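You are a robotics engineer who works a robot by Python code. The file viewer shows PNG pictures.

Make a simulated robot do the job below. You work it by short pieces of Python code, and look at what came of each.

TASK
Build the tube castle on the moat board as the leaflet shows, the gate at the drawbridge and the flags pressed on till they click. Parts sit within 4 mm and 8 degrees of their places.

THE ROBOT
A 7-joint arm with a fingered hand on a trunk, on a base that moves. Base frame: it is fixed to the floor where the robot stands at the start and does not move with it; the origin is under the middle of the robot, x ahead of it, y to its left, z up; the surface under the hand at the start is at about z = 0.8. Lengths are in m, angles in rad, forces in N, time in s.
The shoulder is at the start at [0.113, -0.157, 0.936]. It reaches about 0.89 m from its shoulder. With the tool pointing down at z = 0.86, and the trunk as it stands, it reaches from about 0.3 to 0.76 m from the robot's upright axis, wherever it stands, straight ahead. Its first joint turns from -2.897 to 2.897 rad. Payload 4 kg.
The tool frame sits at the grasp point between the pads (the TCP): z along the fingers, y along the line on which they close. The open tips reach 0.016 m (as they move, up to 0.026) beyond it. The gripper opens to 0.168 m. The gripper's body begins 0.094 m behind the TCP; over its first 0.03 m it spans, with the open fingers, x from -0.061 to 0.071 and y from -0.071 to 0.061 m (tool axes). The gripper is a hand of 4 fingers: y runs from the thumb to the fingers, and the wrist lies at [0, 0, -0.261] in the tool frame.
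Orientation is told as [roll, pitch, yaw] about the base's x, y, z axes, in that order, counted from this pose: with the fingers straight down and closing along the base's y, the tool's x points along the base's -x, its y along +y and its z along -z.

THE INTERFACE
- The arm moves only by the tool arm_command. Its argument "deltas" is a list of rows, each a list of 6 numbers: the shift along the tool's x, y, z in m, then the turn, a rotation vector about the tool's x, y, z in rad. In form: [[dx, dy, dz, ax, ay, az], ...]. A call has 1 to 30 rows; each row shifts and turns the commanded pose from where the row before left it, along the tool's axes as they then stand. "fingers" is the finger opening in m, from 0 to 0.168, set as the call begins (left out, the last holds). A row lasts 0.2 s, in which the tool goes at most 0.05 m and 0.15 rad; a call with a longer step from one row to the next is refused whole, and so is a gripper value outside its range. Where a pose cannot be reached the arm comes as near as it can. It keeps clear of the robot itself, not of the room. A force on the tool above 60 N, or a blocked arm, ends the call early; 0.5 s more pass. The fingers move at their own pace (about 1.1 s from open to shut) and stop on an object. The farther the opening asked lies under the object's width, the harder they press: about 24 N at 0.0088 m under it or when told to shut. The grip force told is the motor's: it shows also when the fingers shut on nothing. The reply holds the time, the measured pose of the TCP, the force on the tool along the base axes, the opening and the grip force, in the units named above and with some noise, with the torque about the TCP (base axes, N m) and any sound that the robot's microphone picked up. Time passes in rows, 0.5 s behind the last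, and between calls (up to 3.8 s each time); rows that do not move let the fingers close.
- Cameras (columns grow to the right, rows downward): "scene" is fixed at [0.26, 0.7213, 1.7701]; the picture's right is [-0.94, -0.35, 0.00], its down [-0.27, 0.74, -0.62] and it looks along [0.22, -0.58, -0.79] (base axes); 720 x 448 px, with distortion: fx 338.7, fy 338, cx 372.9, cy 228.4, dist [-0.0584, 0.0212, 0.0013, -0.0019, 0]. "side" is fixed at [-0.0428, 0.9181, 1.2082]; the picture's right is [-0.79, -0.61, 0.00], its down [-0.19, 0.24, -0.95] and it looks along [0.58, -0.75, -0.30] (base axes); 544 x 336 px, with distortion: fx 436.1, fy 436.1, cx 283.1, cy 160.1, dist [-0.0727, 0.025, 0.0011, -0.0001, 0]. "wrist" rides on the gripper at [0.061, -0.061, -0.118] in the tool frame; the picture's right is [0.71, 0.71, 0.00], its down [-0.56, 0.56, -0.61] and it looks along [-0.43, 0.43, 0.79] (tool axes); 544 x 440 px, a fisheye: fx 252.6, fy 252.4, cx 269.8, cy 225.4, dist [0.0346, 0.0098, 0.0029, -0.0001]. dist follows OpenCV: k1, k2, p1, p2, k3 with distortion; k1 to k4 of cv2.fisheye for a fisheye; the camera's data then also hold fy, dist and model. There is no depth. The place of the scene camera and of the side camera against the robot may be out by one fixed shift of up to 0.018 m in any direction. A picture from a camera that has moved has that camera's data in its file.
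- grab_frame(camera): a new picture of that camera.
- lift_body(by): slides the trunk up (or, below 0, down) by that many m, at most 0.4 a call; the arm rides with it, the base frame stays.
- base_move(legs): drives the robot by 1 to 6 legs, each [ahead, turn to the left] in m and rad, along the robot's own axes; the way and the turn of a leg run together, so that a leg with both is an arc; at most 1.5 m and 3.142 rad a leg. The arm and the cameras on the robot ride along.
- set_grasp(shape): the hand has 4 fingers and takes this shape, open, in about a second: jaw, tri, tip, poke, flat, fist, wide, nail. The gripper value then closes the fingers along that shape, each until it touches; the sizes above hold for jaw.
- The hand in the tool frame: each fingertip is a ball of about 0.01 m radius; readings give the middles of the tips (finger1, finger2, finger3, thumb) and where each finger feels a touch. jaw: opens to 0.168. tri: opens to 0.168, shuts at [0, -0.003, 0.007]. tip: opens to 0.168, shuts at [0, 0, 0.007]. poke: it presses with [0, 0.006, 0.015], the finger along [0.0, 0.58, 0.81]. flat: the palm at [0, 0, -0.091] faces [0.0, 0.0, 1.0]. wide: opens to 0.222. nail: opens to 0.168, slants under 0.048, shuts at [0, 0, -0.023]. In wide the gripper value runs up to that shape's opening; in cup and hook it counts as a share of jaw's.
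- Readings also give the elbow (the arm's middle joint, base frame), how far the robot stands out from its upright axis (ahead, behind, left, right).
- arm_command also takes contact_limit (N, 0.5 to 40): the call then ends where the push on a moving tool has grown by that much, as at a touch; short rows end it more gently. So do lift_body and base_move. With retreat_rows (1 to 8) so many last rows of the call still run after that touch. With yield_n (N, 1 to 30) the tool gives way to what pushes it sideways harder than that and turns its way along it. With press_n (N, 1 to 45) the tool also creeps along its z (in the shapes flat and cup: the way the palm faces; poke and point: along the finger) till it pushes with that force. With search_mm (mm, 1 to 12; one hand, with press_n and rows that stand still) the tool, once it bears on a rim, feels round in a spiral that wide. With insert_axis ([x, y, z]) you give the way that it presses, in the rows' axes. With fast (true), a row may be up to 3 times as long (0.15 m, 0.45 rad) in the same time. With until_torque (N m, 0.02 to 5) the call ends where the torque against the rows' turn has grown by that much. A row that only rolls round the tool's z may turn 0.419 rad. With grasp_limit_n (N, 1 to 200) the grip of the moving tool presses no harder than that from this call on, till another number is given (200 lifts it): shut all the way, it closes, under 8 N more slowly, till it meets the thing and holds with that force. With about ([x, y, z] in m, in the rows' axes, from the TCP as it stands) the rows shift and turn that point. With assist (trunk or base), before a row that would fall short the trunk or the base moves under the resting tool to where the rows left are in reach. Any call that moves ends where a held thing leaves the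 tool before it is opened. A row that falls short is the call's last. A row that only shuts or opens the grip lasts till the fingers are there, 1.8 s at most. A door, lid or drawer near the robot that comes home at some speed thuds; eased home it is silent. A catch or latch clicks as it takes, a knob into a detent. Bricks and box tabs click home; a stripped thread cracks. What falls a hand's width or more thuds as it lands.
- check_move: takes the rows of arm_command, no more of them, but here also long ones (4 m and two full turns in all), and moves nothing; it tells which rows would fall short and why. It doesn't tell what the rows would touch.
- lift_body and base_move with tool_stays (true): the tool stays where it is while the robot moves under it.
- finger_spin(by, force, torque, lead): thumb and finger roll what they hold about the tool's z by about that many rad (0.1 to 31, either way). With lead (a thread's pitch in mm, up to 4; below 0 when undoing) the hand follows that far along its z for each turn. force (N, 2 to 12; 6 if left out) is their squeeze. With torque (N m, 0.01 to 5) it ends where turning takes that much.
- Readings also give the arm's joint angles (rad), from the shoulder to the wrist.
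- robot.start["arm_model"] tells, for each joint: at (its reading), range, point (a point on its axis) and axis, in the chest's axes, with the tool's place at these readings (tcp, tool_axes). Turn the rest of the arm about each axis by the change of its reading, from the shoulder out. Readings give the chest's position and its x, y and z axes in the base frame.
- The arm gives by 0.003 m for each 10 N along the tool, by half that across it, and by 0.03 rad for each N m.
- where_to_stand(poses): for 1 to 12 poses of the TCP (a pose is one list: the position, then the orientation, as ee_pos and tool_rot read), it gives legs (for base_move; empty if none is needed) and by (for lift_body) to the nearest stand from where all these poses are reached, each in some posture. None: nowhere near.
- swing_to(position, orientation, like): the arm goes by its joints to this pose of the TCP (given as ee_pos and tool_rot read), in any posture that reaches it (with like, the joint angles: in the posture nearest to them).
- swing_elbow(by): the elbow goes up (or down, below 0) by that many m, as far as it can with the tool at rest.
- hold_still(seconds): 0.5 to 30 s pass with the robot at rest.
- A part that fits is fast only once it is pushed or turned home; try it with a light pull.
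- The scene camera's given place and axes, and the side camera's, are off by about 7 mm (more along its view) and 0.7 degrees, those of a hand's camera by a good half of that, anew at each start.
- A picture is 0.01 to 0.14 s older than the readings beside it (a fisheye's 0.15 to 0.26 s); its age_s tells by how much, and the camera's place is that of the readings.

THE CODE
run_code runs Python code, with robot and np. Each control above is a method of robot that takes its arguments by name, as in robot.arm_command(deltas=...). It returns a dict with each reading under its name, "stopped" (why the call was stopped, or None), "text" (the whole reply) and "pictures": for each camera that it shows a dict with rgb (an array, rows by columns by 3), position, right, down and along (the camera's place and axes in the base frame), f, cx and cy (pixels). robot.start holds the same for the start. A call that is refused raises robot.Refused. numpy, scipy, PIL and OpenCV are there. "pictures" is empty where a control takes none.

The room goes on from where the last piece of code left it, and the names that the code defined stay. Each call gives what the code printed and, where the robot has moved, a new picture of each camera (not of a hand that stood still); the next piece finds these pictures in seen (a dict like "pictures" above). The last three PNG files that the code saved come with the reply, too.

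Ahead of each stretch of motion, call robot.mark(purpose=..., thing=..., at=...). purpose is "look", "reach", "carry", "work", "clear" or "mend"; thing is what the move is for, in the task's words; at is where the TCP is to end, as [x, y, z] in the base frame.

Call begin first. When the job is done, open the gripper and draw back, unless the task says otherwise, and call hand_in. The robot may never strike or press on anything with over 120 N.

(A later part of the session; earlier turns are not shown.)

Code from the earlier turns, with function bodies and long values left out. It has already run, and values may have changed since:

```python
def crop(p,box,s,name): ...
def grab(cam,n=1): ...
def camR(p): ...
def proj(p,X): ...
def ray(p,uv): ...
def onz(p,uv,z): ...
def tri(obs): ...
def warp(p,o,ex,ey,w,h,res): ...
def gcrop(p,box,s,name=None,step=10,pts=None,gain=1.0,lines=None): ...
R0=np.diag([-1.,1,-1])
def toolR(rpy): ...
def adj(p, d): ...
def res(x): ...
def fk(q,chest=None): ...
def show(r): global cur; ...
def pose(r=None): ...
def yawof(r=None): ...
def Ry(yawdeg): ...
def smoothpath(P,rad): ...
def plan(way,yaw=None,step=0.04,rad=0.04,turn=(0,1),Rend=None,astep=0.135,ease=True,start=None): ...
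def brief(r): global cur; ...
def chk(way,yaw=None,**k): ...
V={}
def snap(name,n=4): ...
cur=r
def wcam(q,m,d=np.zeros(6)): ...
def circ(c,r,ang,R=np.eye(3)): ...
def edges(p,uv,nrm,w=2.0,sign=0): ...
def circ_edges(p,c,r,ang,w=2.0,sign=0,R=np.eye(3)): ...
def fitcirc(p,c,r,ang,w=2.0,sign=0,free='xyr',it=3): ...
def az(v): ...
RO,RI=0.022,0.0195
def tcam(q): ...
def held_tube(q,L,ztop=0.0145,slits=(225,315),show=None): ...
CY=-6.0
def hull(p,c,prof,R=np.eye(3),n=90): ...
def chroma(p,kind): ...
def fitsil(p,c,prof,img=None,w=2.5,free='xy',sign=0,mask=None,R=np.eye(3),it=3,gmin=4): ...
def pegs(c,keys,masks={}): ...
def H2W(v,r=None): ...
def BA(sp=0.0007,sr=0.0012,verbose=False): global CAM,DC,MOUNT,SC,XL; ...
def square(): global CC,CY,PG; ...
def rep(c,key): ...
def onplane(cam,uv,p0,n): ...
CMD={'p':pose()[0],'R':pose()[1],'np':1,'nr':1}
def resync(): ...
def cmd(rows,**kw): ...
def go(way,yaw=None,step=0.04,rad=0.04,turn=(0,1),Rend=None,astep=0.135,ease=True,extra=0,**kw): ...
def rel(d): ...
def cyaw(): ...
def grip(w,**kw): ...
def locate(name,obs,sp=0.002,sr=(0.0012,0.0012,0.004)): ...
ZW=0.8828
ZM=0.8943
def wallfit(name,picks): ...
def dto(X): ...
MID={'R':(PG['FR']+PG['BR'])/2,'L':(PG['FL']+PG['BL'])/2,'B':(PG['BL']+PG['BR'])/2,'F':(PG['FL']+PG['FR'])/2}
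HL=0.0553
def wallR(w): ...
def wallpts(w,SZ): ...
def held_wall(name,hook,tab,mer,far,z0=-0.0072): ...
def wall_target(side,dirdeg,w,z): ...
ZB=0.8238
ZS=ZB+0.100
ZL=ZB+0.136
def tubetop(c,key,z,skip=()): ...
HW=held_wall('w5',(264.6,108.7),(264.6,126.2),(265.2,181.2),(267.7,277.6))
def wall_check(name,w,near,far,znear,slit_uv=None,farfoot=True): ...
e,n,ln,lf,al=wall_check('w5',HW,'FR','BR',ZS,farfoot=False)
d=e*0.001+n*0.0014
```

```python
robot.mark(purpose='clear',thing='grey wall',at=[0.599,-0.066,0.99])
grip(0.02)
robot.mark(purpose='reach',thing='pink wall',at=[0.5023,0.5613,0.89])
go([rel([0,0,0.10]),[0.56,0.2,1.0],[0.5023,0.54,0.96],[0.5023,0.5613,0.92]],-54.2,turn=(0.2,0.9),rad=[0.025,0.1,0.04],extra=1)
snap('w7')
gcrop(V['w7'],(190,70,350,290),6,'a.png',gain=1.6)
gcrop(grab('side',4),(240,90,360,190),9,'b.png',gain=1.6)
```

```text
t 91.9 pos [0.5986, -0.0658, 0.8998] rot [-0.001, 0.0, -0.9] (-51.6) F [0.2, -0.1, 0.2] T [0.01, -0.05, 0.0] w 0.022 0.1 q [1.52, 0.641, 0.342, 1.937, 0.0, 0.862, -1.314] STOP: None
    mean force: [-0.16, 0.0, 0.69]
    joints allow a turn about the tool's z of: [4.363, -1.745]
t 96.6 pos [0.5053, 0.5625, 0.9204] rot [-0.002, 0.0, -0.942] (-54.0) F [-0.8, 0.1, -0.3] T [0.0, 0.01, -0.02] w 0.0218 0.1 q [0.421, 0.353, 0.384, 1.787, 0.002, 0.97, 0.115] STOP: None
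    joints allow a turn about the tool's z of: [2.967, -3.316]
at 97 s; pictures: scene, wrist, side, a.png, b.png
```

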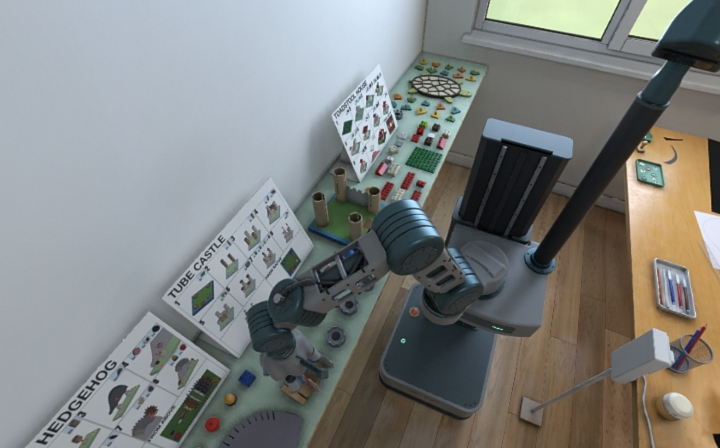

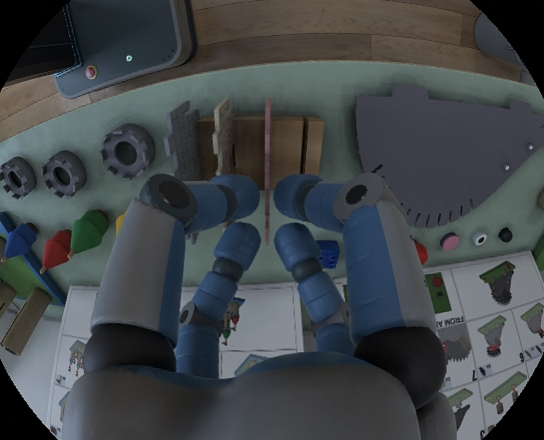

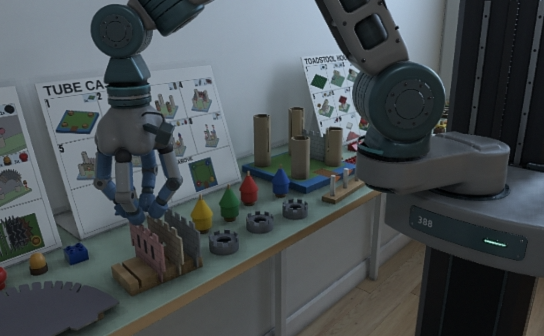

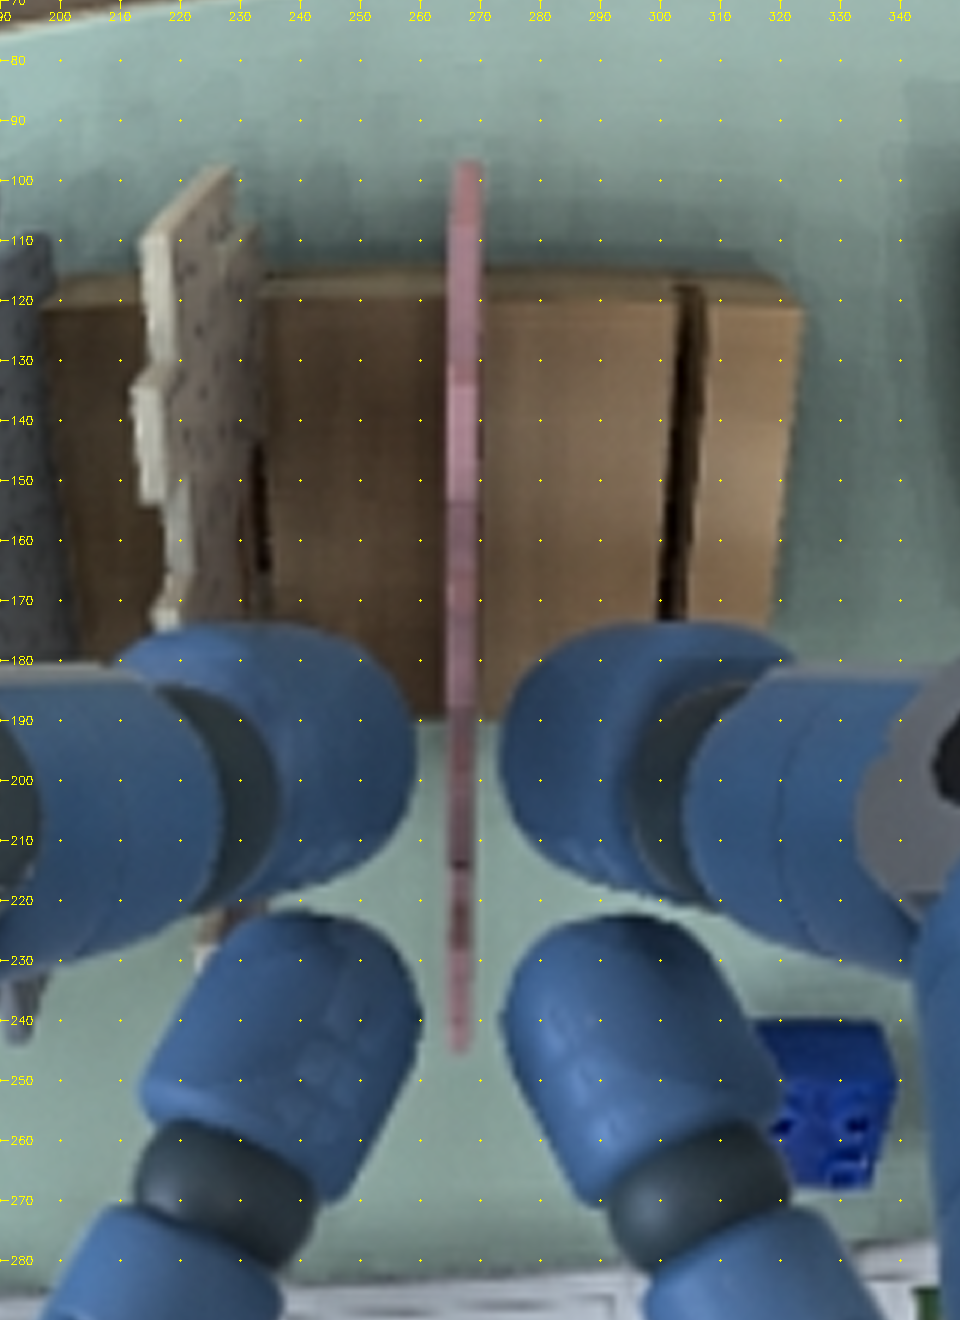

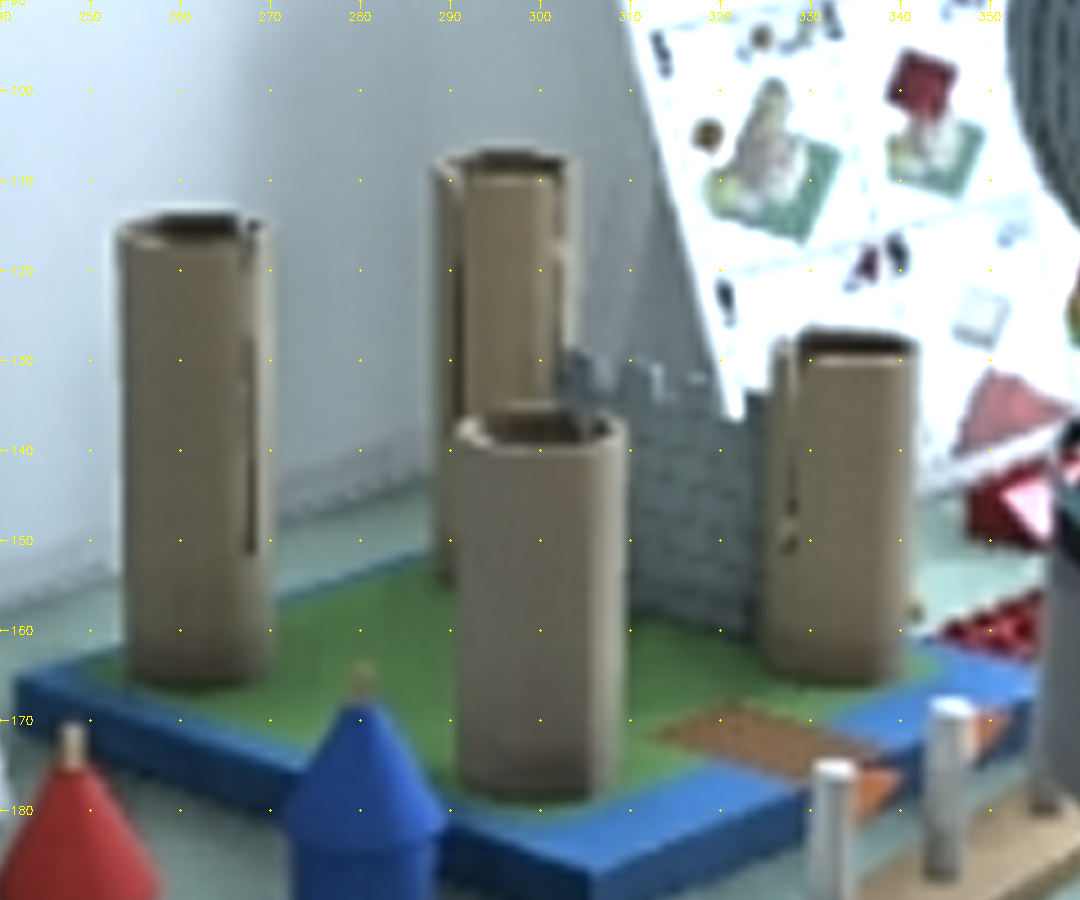

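```python
wc,wd=wallfit('w7',[((268,96.6),-HL,ZW-0.045),((267.5,108),-HL,ZW),((267,134),-0.042,ZM),((266.9,153.5),-0.030,ZM),((266.6,245.5),HL,ZW)])
d=dto([wc[0],wc[1]+0.0003,0.8903]); print(d)
go([rel([d[0],d[1],-0.006]),rel(d)],cyaw()+(wd-45-np.degrees(yawof())),step=0.006,rad=0.003,turn=(0,0.3),contact_limit=3)
assert not cur['stopped']
grip(0.0,grasp_limit_n=12)
snap('w8')
gcrop(V['w8'],(190,80,350,300),5,'a.png',gain=1.6)
```

```text
centre [0.503  0.5625] dir 350.41113930077694 scale 1.0052839826351458 res [[0.2, -0.1], [0.0, -0.0], [0.1, 0.1], [-0.3, 0.1], [0.1, -0.0]]
[-0.0023  0.0003 -0.0301]
t 98.3 pos [0.5019, 0.5622, 0.8898] rot [0.001, 0.0, -0.956] (-54.8) F [0.2, 0.6, 0.6] T [-0.02, 0.01, -0.02] w 0.0218 0.0 q [0.412, 0.36, 0.44, 1.831, 0.0, 0.873, 0.131] STOP: None
    joints allow a turn about the tool's z of: [2.967, -3.316]
t 99.5 pos [0.5019, 0.5622, 0.89] rot [0.001, 0.0, -0.956] (-54.8) F [0.8, 1.1, 0.2] T [0.01, -0.01, 0.0] w 0.0097 12.4 q [0.412, 0.36, 0.438, 1.831, 0.0, 0.873, 0.131] STOP: None
    mean force: [-0.03, 0.05, 0.0]
    touch: [[0.0068, -0.0043, 0.0054], [-0.0045, 0.008, 0.0049], [-0.0057, 0.0033, 0.006], [0.0029, -0.0067, 0.0049]]
    joints allow a turn about the tool's z of: [2.967, -3.316]
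at 99 s; pictures: scene, wrist, side, a.png
```

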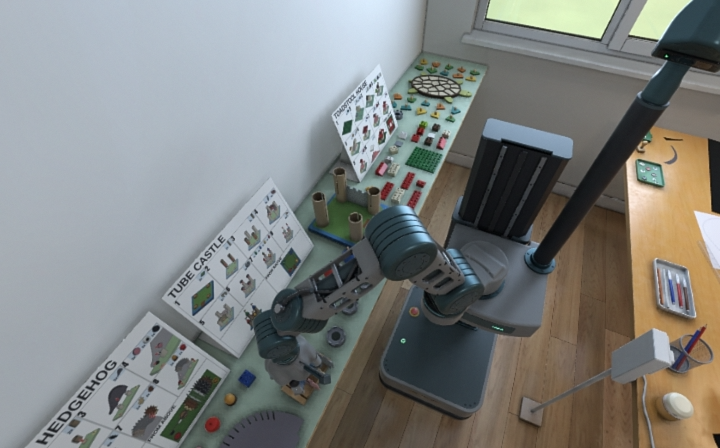

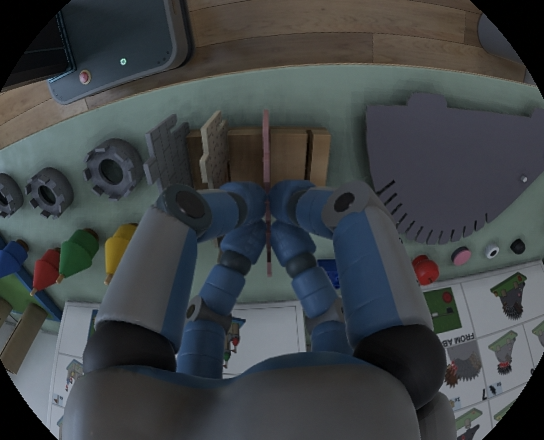

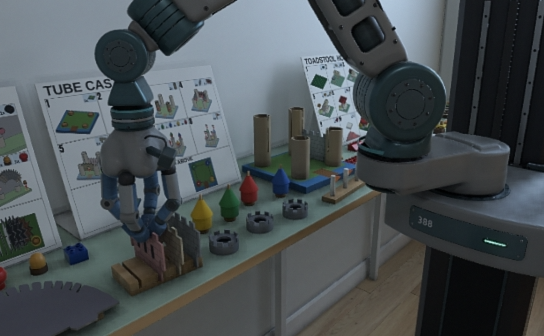

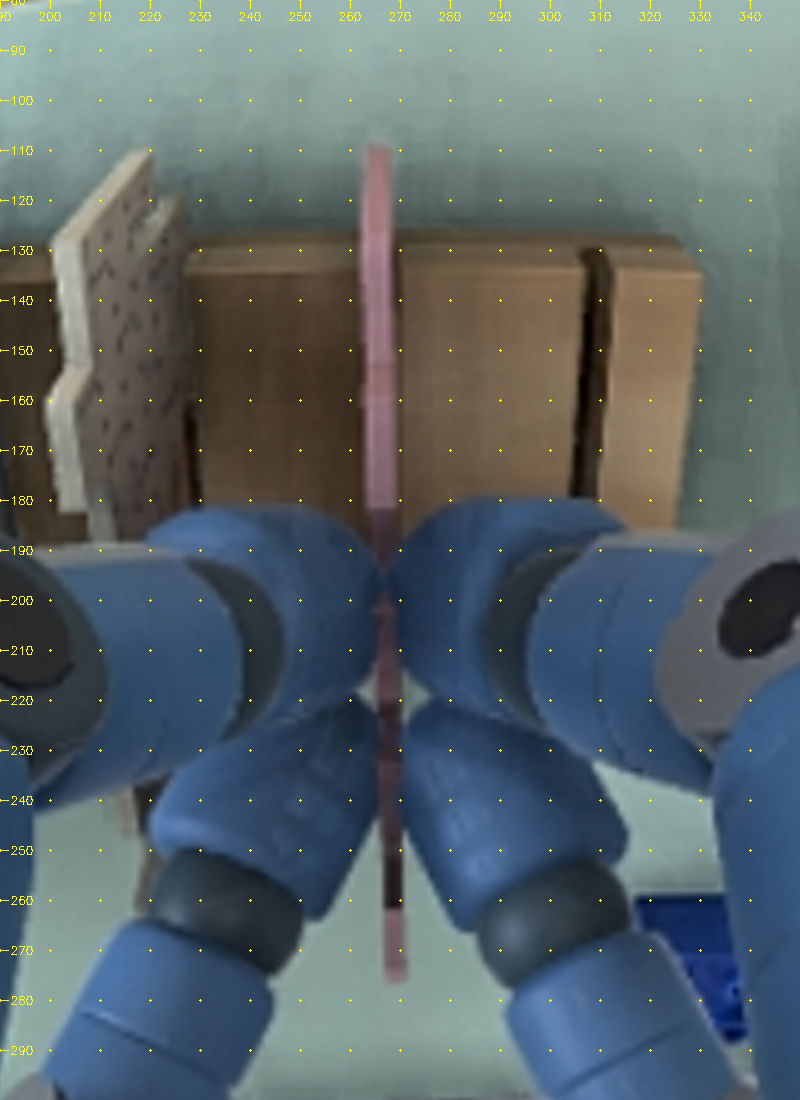

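```python
HW=held_wall('w8',(265.7,109),(265.2,126.5),(266.3,181.6),(269,276.5))
T,yaw=wall_target('B',CY-90,HW,1.048); print(T,yaw)
robot.mark(purpose='carry',thing='pink wall',at=[float(T[0]),float(T[1]),0.901])
go([rel([0,0,0.03])],cyaw(),step=0.015)
go([rel([0,0,0.08]),[0.53,0.45,1.06],[0.60,0.10,1.065],[T[0],T[1],1.065],T],yaw,turn=(0.15,0.9),rad=[0.03,0.06,0.08,0.015],extra=1)
snap('w9')
gcrop(V['w9'],(200,40,340,300),5,'a.png',gain=1.4)
gcrop(grab('side',4),(240,40,340,170),9,'b.png',gain=1.6)
```

```text
along 0.0009 lat 0.0002 z -0.0064 yaw 0.93 roll -0.32 pitch -0.16 [ 0.   0.1  0.   0.2 -0.1 -0.2  0.  -0.4]
[ 0.6762 -0.005   1.048 ] -142.0659417394604
t 100.6 pos [0.5015, 0.5624, 0.9214] rot [0.001, 0.0, -0.956] (-54.8) F [0.0, -0.1, -0.1] T [0.03, 0.01, 0.02] w 0.0091 11.4 q [0.414, 0.358, 0.377, 1.801, 0.0, 0.963, 0.131] STOP: None
    touch: [[0.0061, -0.0035, 0.0052], [-0.0033, 0.0066, 0.004], [-0.0065, 0.003, 0.0049], [0.0035, -0.0078, 0.0057]]
    joints allow a turn about the tool's z of: [2.967, -3.316]
t 104.8 pos [0.6768, -0.0061, 1.0469] rot [-0.004, -0.002, -2.486] (-142.4) F [-0.2, 1.2, 0.1] T [0.0, 0.0, -0.01] w 0.0092 12.2 q [1.269, 0.74, 0.393, 1.319, 0.005, 1.431, 0.419] STOP: None
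    touch: [[0.007, -0.0035, 0.0065], [-0.0038, 0.0072, 0.0052], [-0.0063, 0.004, 0.0053], [0.0035, -0.0066, 0.0048]]
    joints allow a turn about the tool's z of: [3.84, -3.665]
at 105 s; pictures: scene, wrist, side, a.png, b.png
```

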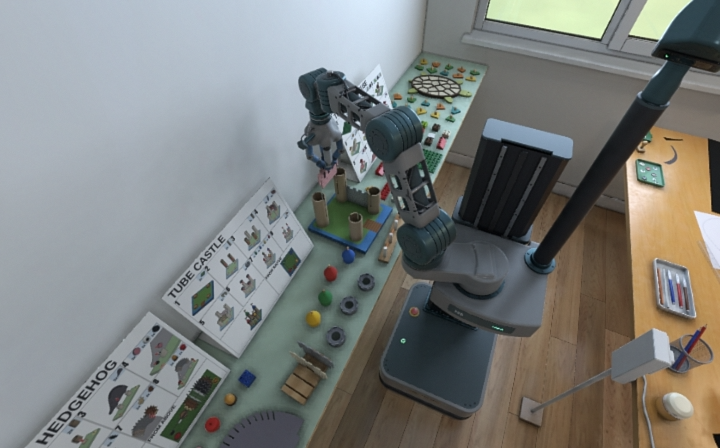

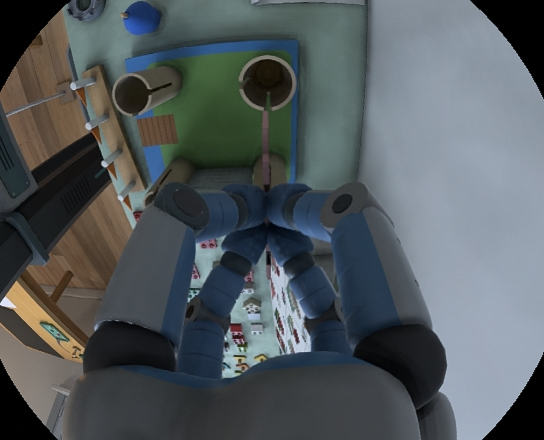

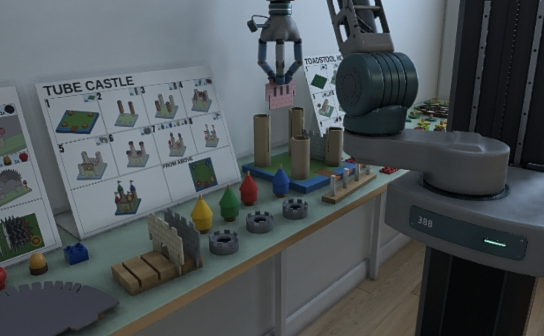

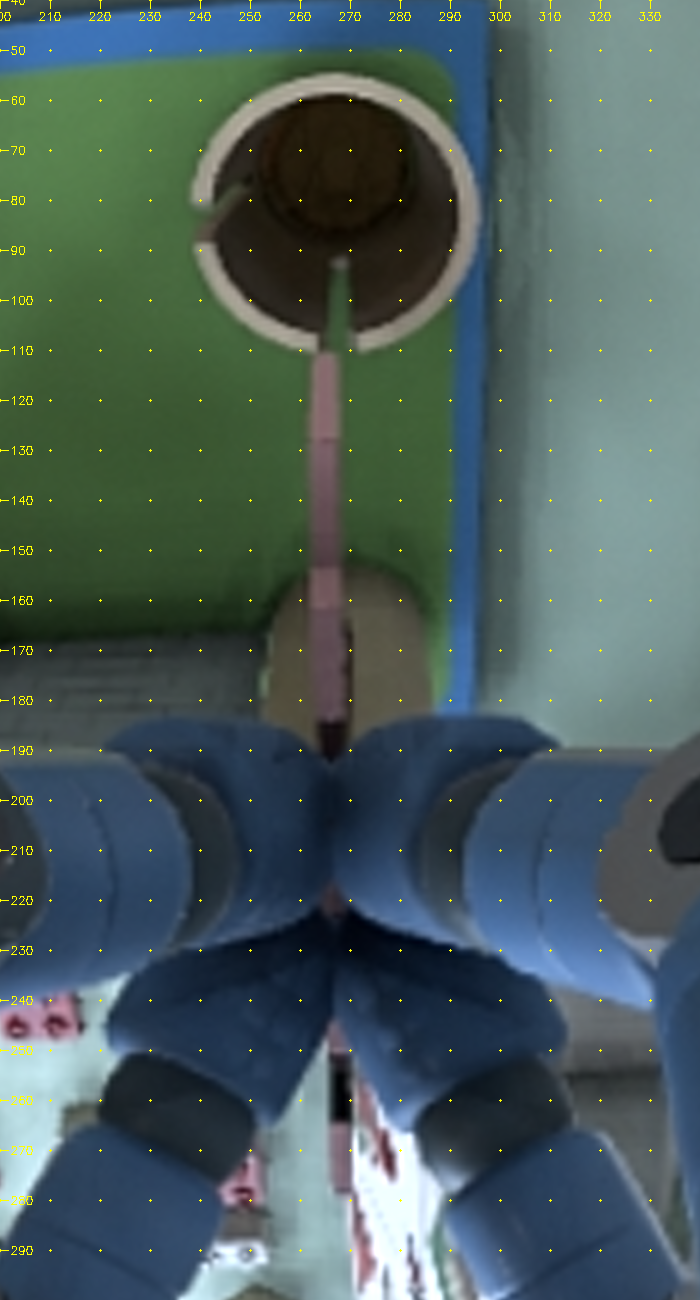

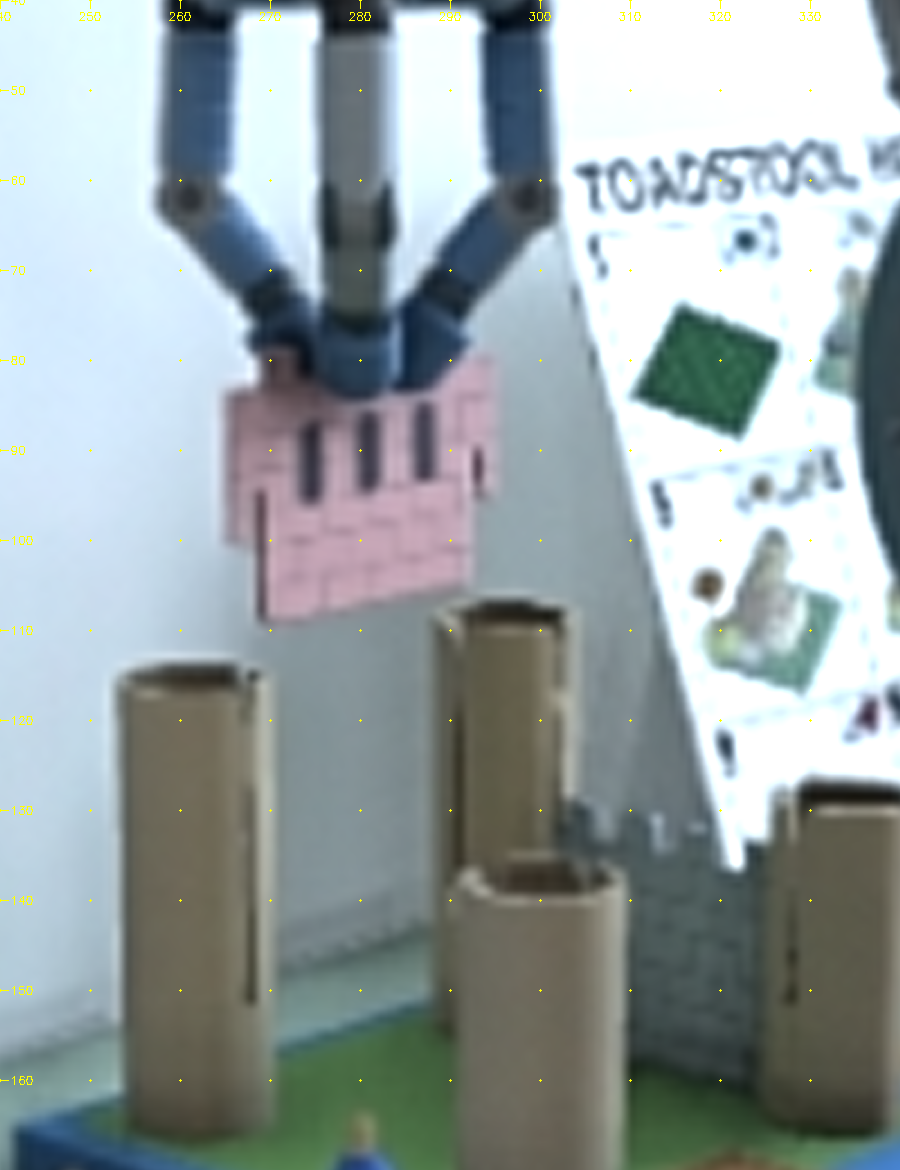

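```python
HW=held_wall('w9',(265.1,110.3),(264.9,127.8),(266,184),(268.3,278.3))
e,n,ln,lf,al=wall_check('w9',HW,'BL','BR',ZL,slit_uv=(267.5,108.3))
print(CMD['p'],pose()[0],cyaw())
```

```text
along 0.0016 lat -0.0001 z -0.0056 yaw 0.74 roll -0.61 pitch -0.22 [ 0.1  0.2  0.   0.7 -0.1 -0.6  0.  -0.7]
BL outer (array([0.6848, 0.0615, 0.9598]), np.float64(0.022302256202536834), 0.0794698706963956) inner (array([0.6848, 0.0615, 0.9598]), np.float64(0.019176617343540637), 0.07664133300406932)
far foot (array([ 0.6721, -0.0696,  0.8238]), 0.022, 0.340830113611329) [ 0.6688 -0.073   0.8348]
near tube off nominal -0.0008 0.0015 slit off its centre -0.0000
need lateral near 0.0011 far 0.0034 along -0.0024 (-0.0054)  hook z [0.9962 0.9964]
[ 0.6763 -0.0053  1.0478] [ 0.6768 -0.0061  1.0469] -142.1402698148361
at 105 s; pictures: none, as the robot has not moved
```

```python
gcrop(V['w9'],(65,0,315,210),5.5,'a.png',gain=1.7)
gcrop(V['w9'],(240,140,305,195),16,'b.png',gain=2.2,step=5)
```

```text
at 105 s; pictures: a.png, b.png
```

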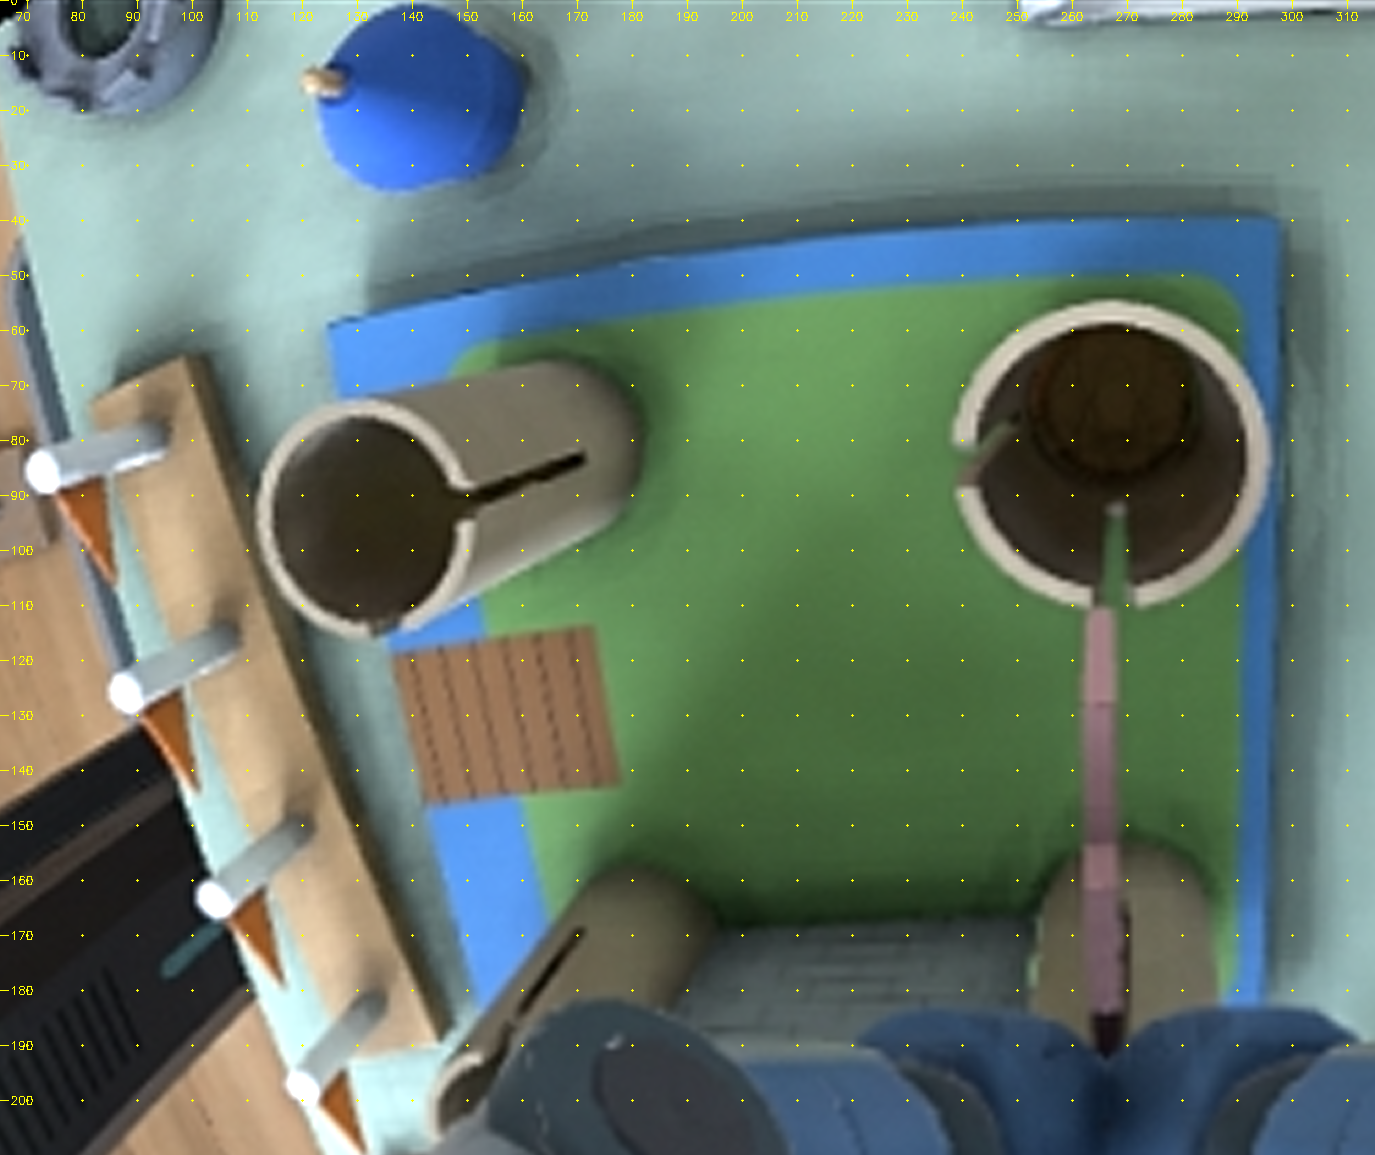

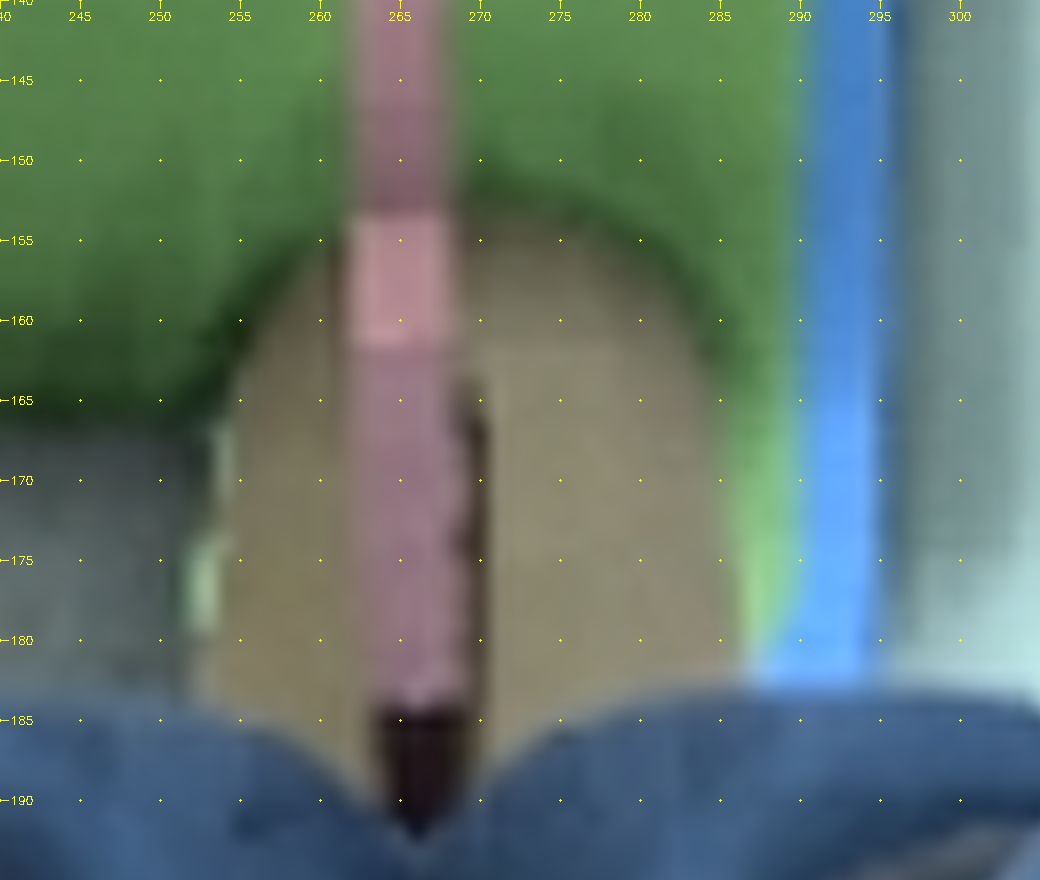

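```python
c=locate('w9',dict(cBL=(297.8,39.7),cFL=(124.5,58.8),dFL=(136.2,118.2),dBL=(172.9,113.5),dBR=(178,142.7),dFR=(142.4,146.4),f4=(73.2,85.6),f3=(87.9,126),f2=(103.8,163.5),f1=(120.2,197.5),blue=(122,14.8)),sp=0.002,sr=(0.003,0.003,0.004))
RH=c['Rtc']@R0; hk=c['tcpc']+wallpts(HW,[(-0.05,-0.045),(0.05,-0.045)])@RH.T
sn=onz(c,(267.5,108.3),ZL); sf=onplane(c,(269.2,175),PG['BR']-e*0.0215,e); t=tubetop(c,'BL',ZL,skip=[(264,22),(174,22)])
print(sn,sf,(sn-hk[0])@n,(sf-hk[1])@n,'far slit vs peg',(sf-PG['BR'])@n,'near',(sn-PG['BL'])@n,'along',((t+e*0.0674)-hk.mean(0))@e,(MID['B']-hk.mean(0))@e)
```

```text
w9 corr [-0.0008 -0.0006  0.001   0.0012  0.0001  0.0016] res [-0.1  0.7 -0.2  0.4 -0.1  0.5  0.1 -0.1  0.3 -0.1  0.2 -0.  -0.3 -0.2  0.2 -0.1  0.4  0.1 -0.  -0.4 -1.1 -0.8]
BL outer (array([0.6839, 0.0609, 0.9598]), np.float64(0.022418076020369816), 0.07847518464077288) inner (array([0.6839, 0.0609, 0.9598]), np.float64(0.019274450851305965), 0.07435175423604196)
[0.6817 0.0406 0.9598] [ 0.671  -0.0516  0.8946] 0.0010886142785667572 0.001087407169795178 far slit vs peg -0.00016801676812967792 near 0.0006620155317587518 along -0.0023225572617841957 -0.0023143485021309023
at 105 s; pictures: none, as the robot has not moved
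```

```python
d=e*(-0.0021)+n*0.001
robot.mark(purpose='work',thing='pink wall',at=[0.678,-0.004,0.901])
go([rel(d+[0,0,-0.005]),rel(d+[0,0,-0.031])],cyaw(),step=0.006,rad=0.003,contact_limit=2.5,extra=1)
snap('w10')
e,n,ln,lf,al=wall_check('w10',HW,'BL','BR',ZL,farfoot=False)
gcrop(V['w10'],(200,40,340,300),5,'a.png',gain=1.5)
```

```text
t 107.0 pos [0.676, -0.0032, 1.0165] rot [-0.003, -0.002, -2.486] (-142.4) F [0.6, 0.2, -0.2] T [0.02, -0.01, 0.0] w 0.0091 12.1 q [1.239, 0.771, 0.412, 1.401, 0.002, 1.332, 0.419] STOP: None
    touch: [[0.0072, -0.0041, 0.006], [-0.0042, 0.0068, 0.0047], [-0.0066, 0.0035, 0.0058], [0.0028, -0.0076, 0.0049]]
    joints allow a turn about the tool's z of: [2.618, -3.665]
BL outer (array([0.6832, 0.0619, 0.9598]), np.float64(0.022465735850880904), 0.06588826244125282) inner (array([0.6833, 0.0619, 0.9598]), np.float64(0.019364187468300646), 0.06531723923950371)
near tube off nominal -0.0009 -0.0001 slit off its centre 0.0000
need lateral near 0.0006 far 0.0015 along 0.0002 (0.0001)  hook z [0.9657 0.9661]
at 107 s; pictures: scene, wrist, side, a.png
```

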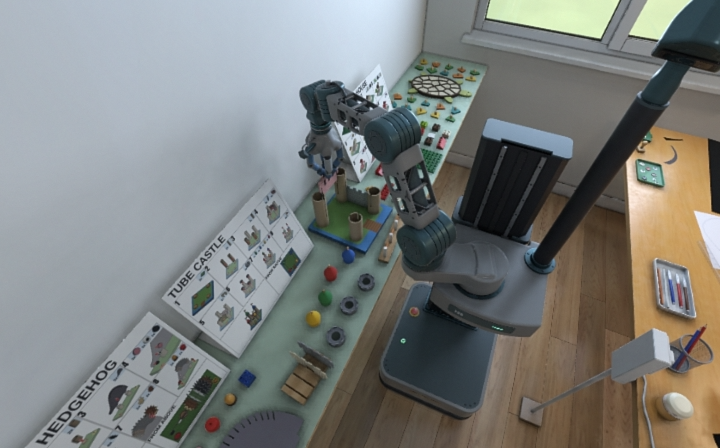

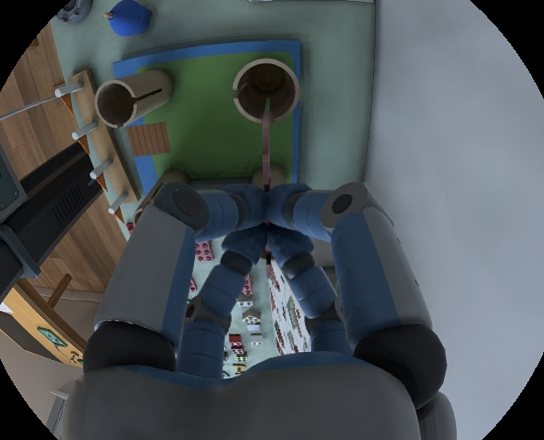

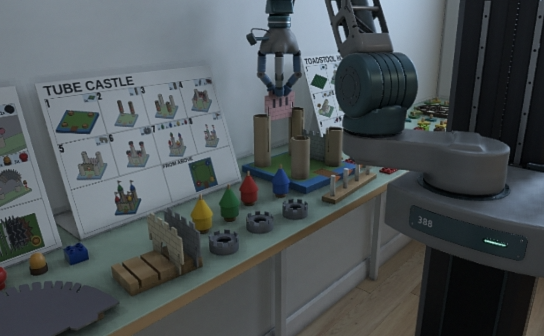

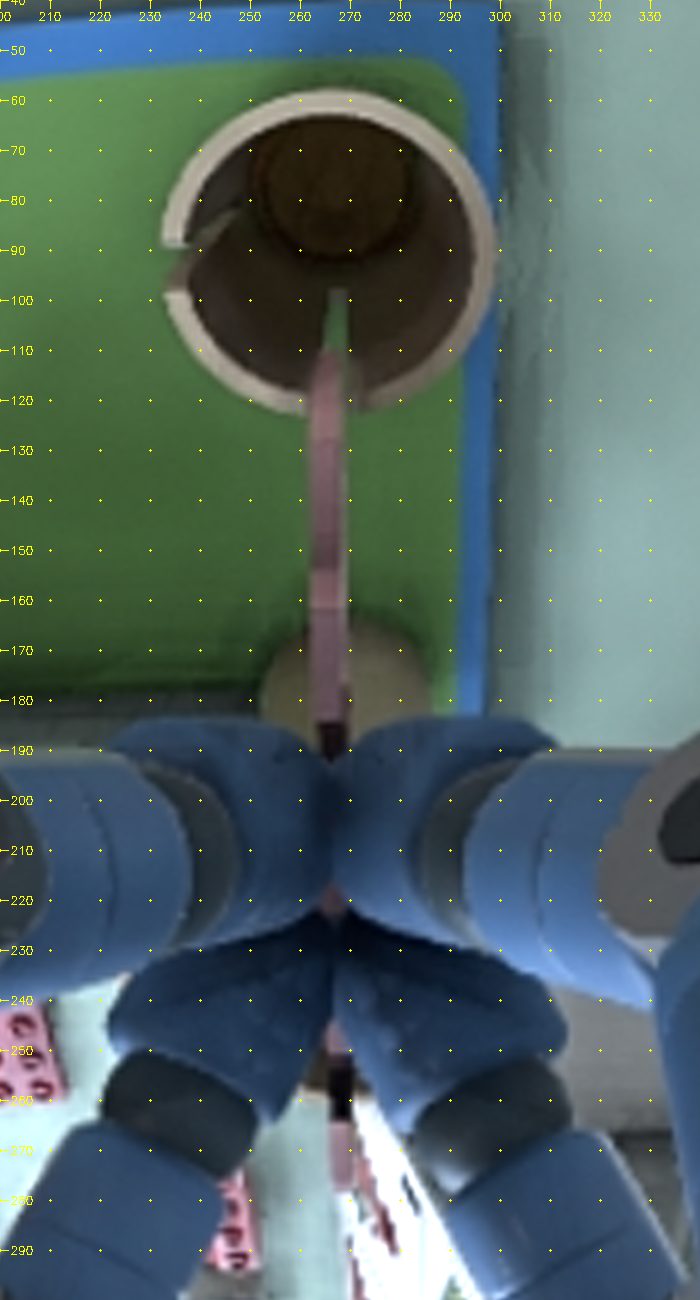

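```python
d=n*0.0007
go([rel(d+[0,0,-0.003]),rel(d+[0,0,-0.120])],cyaw(),step=0.006,rad=0.002,contact_limit=2.5)
snap('w11')
gcrop(V['w11'],(160,20,380,340),4,'a.png',gain=1.5)
gcrop(grab('side',4),(240,90,360,190),9,'b.png',gain=1.6)
```

```text
t 112.7 pos [0.6775, -0.0037, 0.901] rot [-0.003, -0.002, -2.486] (-142.4) F [0.2, -0.1, 0.9] T [0.02, 0.0, 0.02] w 0.01 11.9 q [1.187, 0.838, 0.572, 1.571, 0.002, 1.0, 0.407] STOP: stopped in row 22: the force on the tool changed by as much as was asked; the commanded pose now lies on the row's line, as far along as the tool got
    touch: [[0.0071, -0.004, 0.0055], [-0.004, 0.0074, 0.0047], [-0.0061, 0.0033, 0.005], [0.0037, -0.0076, 0.0048]]
    joints allow a turn about the tool's z of: [2.618, -3.491]
    stopped in row 22: the force on the tool changed by as much as was asked; the commanded pose now lies on the row's line, as far along as the tool got
at 113 s; pictures: scene, wrist, side, a.png, b.png
```

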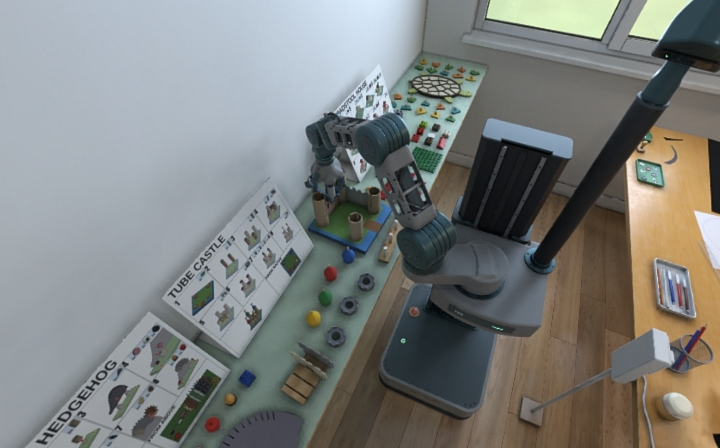

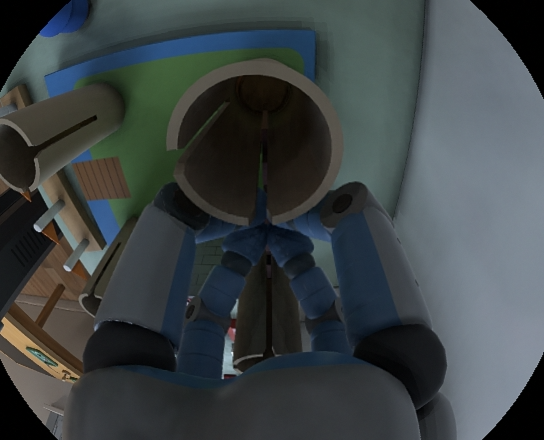

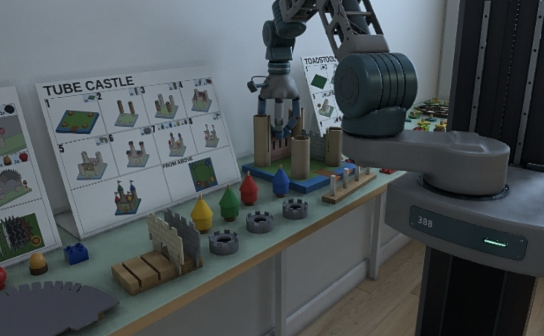

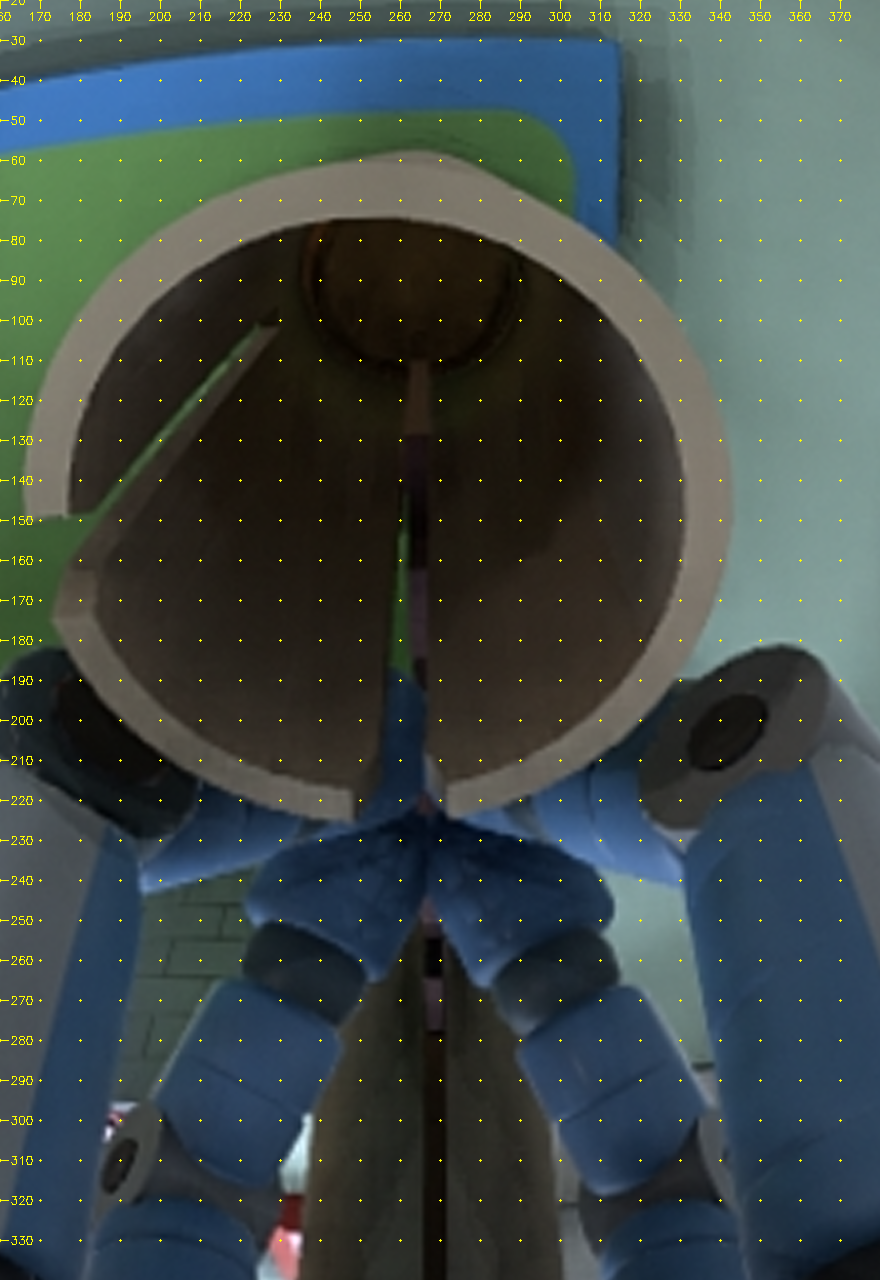

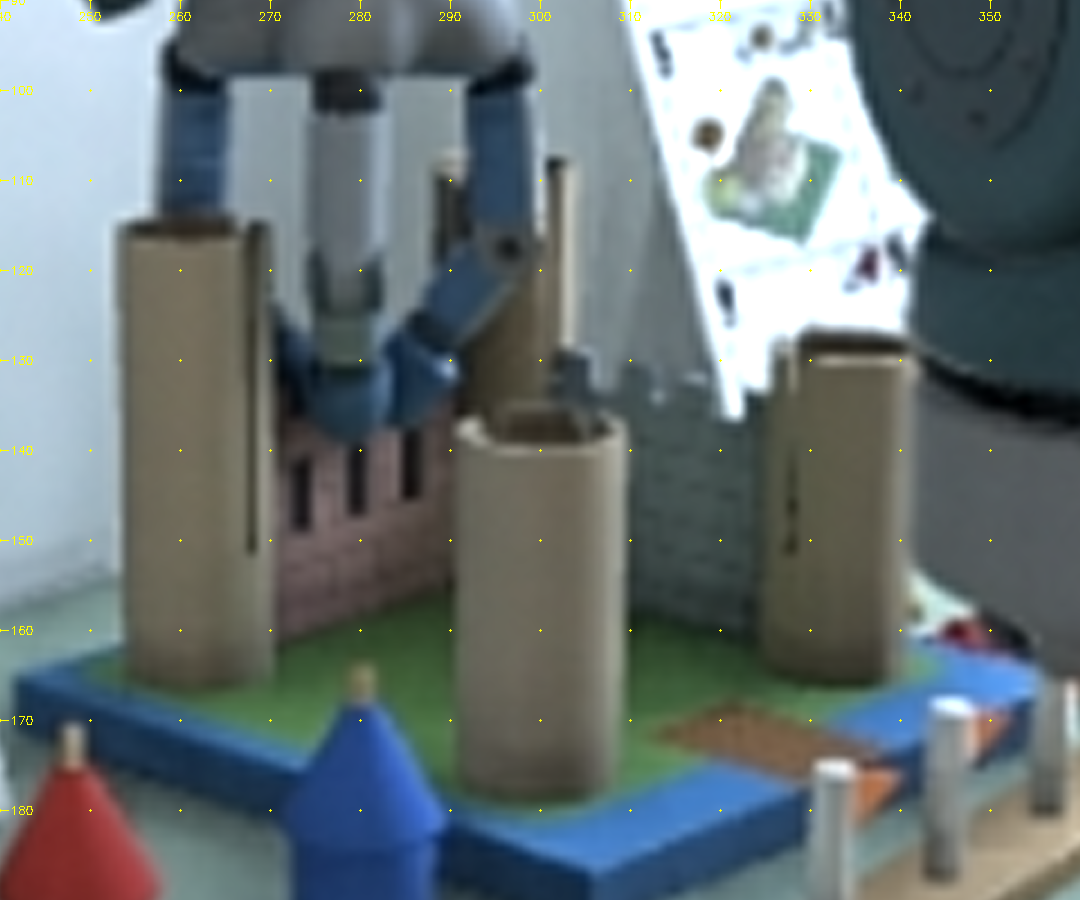

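```python
robot.mark(purpose='clear',thing='pink wall',at=[0.677,-0.004,0.99])
grip(0.02)
robot.mark(purpose='reach',thing='grey wall',at=[0.492,0.499,0.89])
go([rel([0,0,0.105]),[0.56,0.17,1.0],[0.492,0.48,0.96],[0.492,0.499,0.92]],-54.3,turn=(0.22,0.9),rad=[0.025,0.1,0.04],extra=1)
snap('w12')
gcrop(V['w12'],(190,70,350,290),6,'a.png',gain=1.6)
```

```text
t 114.0 pos [0.6775, -0.0036, 0.9009] rot [-0.003, -0.002, -2.486] (-142.4) F [-0.4, 0.2, -0.6] T [0.01, -0.02, 0.02] w 0.0191 0.0 q [1.187, 0.838, 0.572, 1.571, 0.002, 1.0, 0.407] STOP: None
    mean force: [0.04, -0.1, 0.27]
    joints allow a turn about the tool's z of: [2.618, -3.491]
t 118.2 pos [0.4935, 0.5009, 0.9204] rot [0.004, -0.002, -0.946] (-54.2) F [0.2, 0.5, -0.1] T [0.02, 0.0, 0.01] w 0.0201 0.0 q [0.382, 0.518, 0.234, 2.009, 0.002, 0.895, -0.012] STOP: None
    joints allow a turn about the tool's z of: [3.142, -3.316]
at 118 s; pictures: scene, wrist, side, a.png
```

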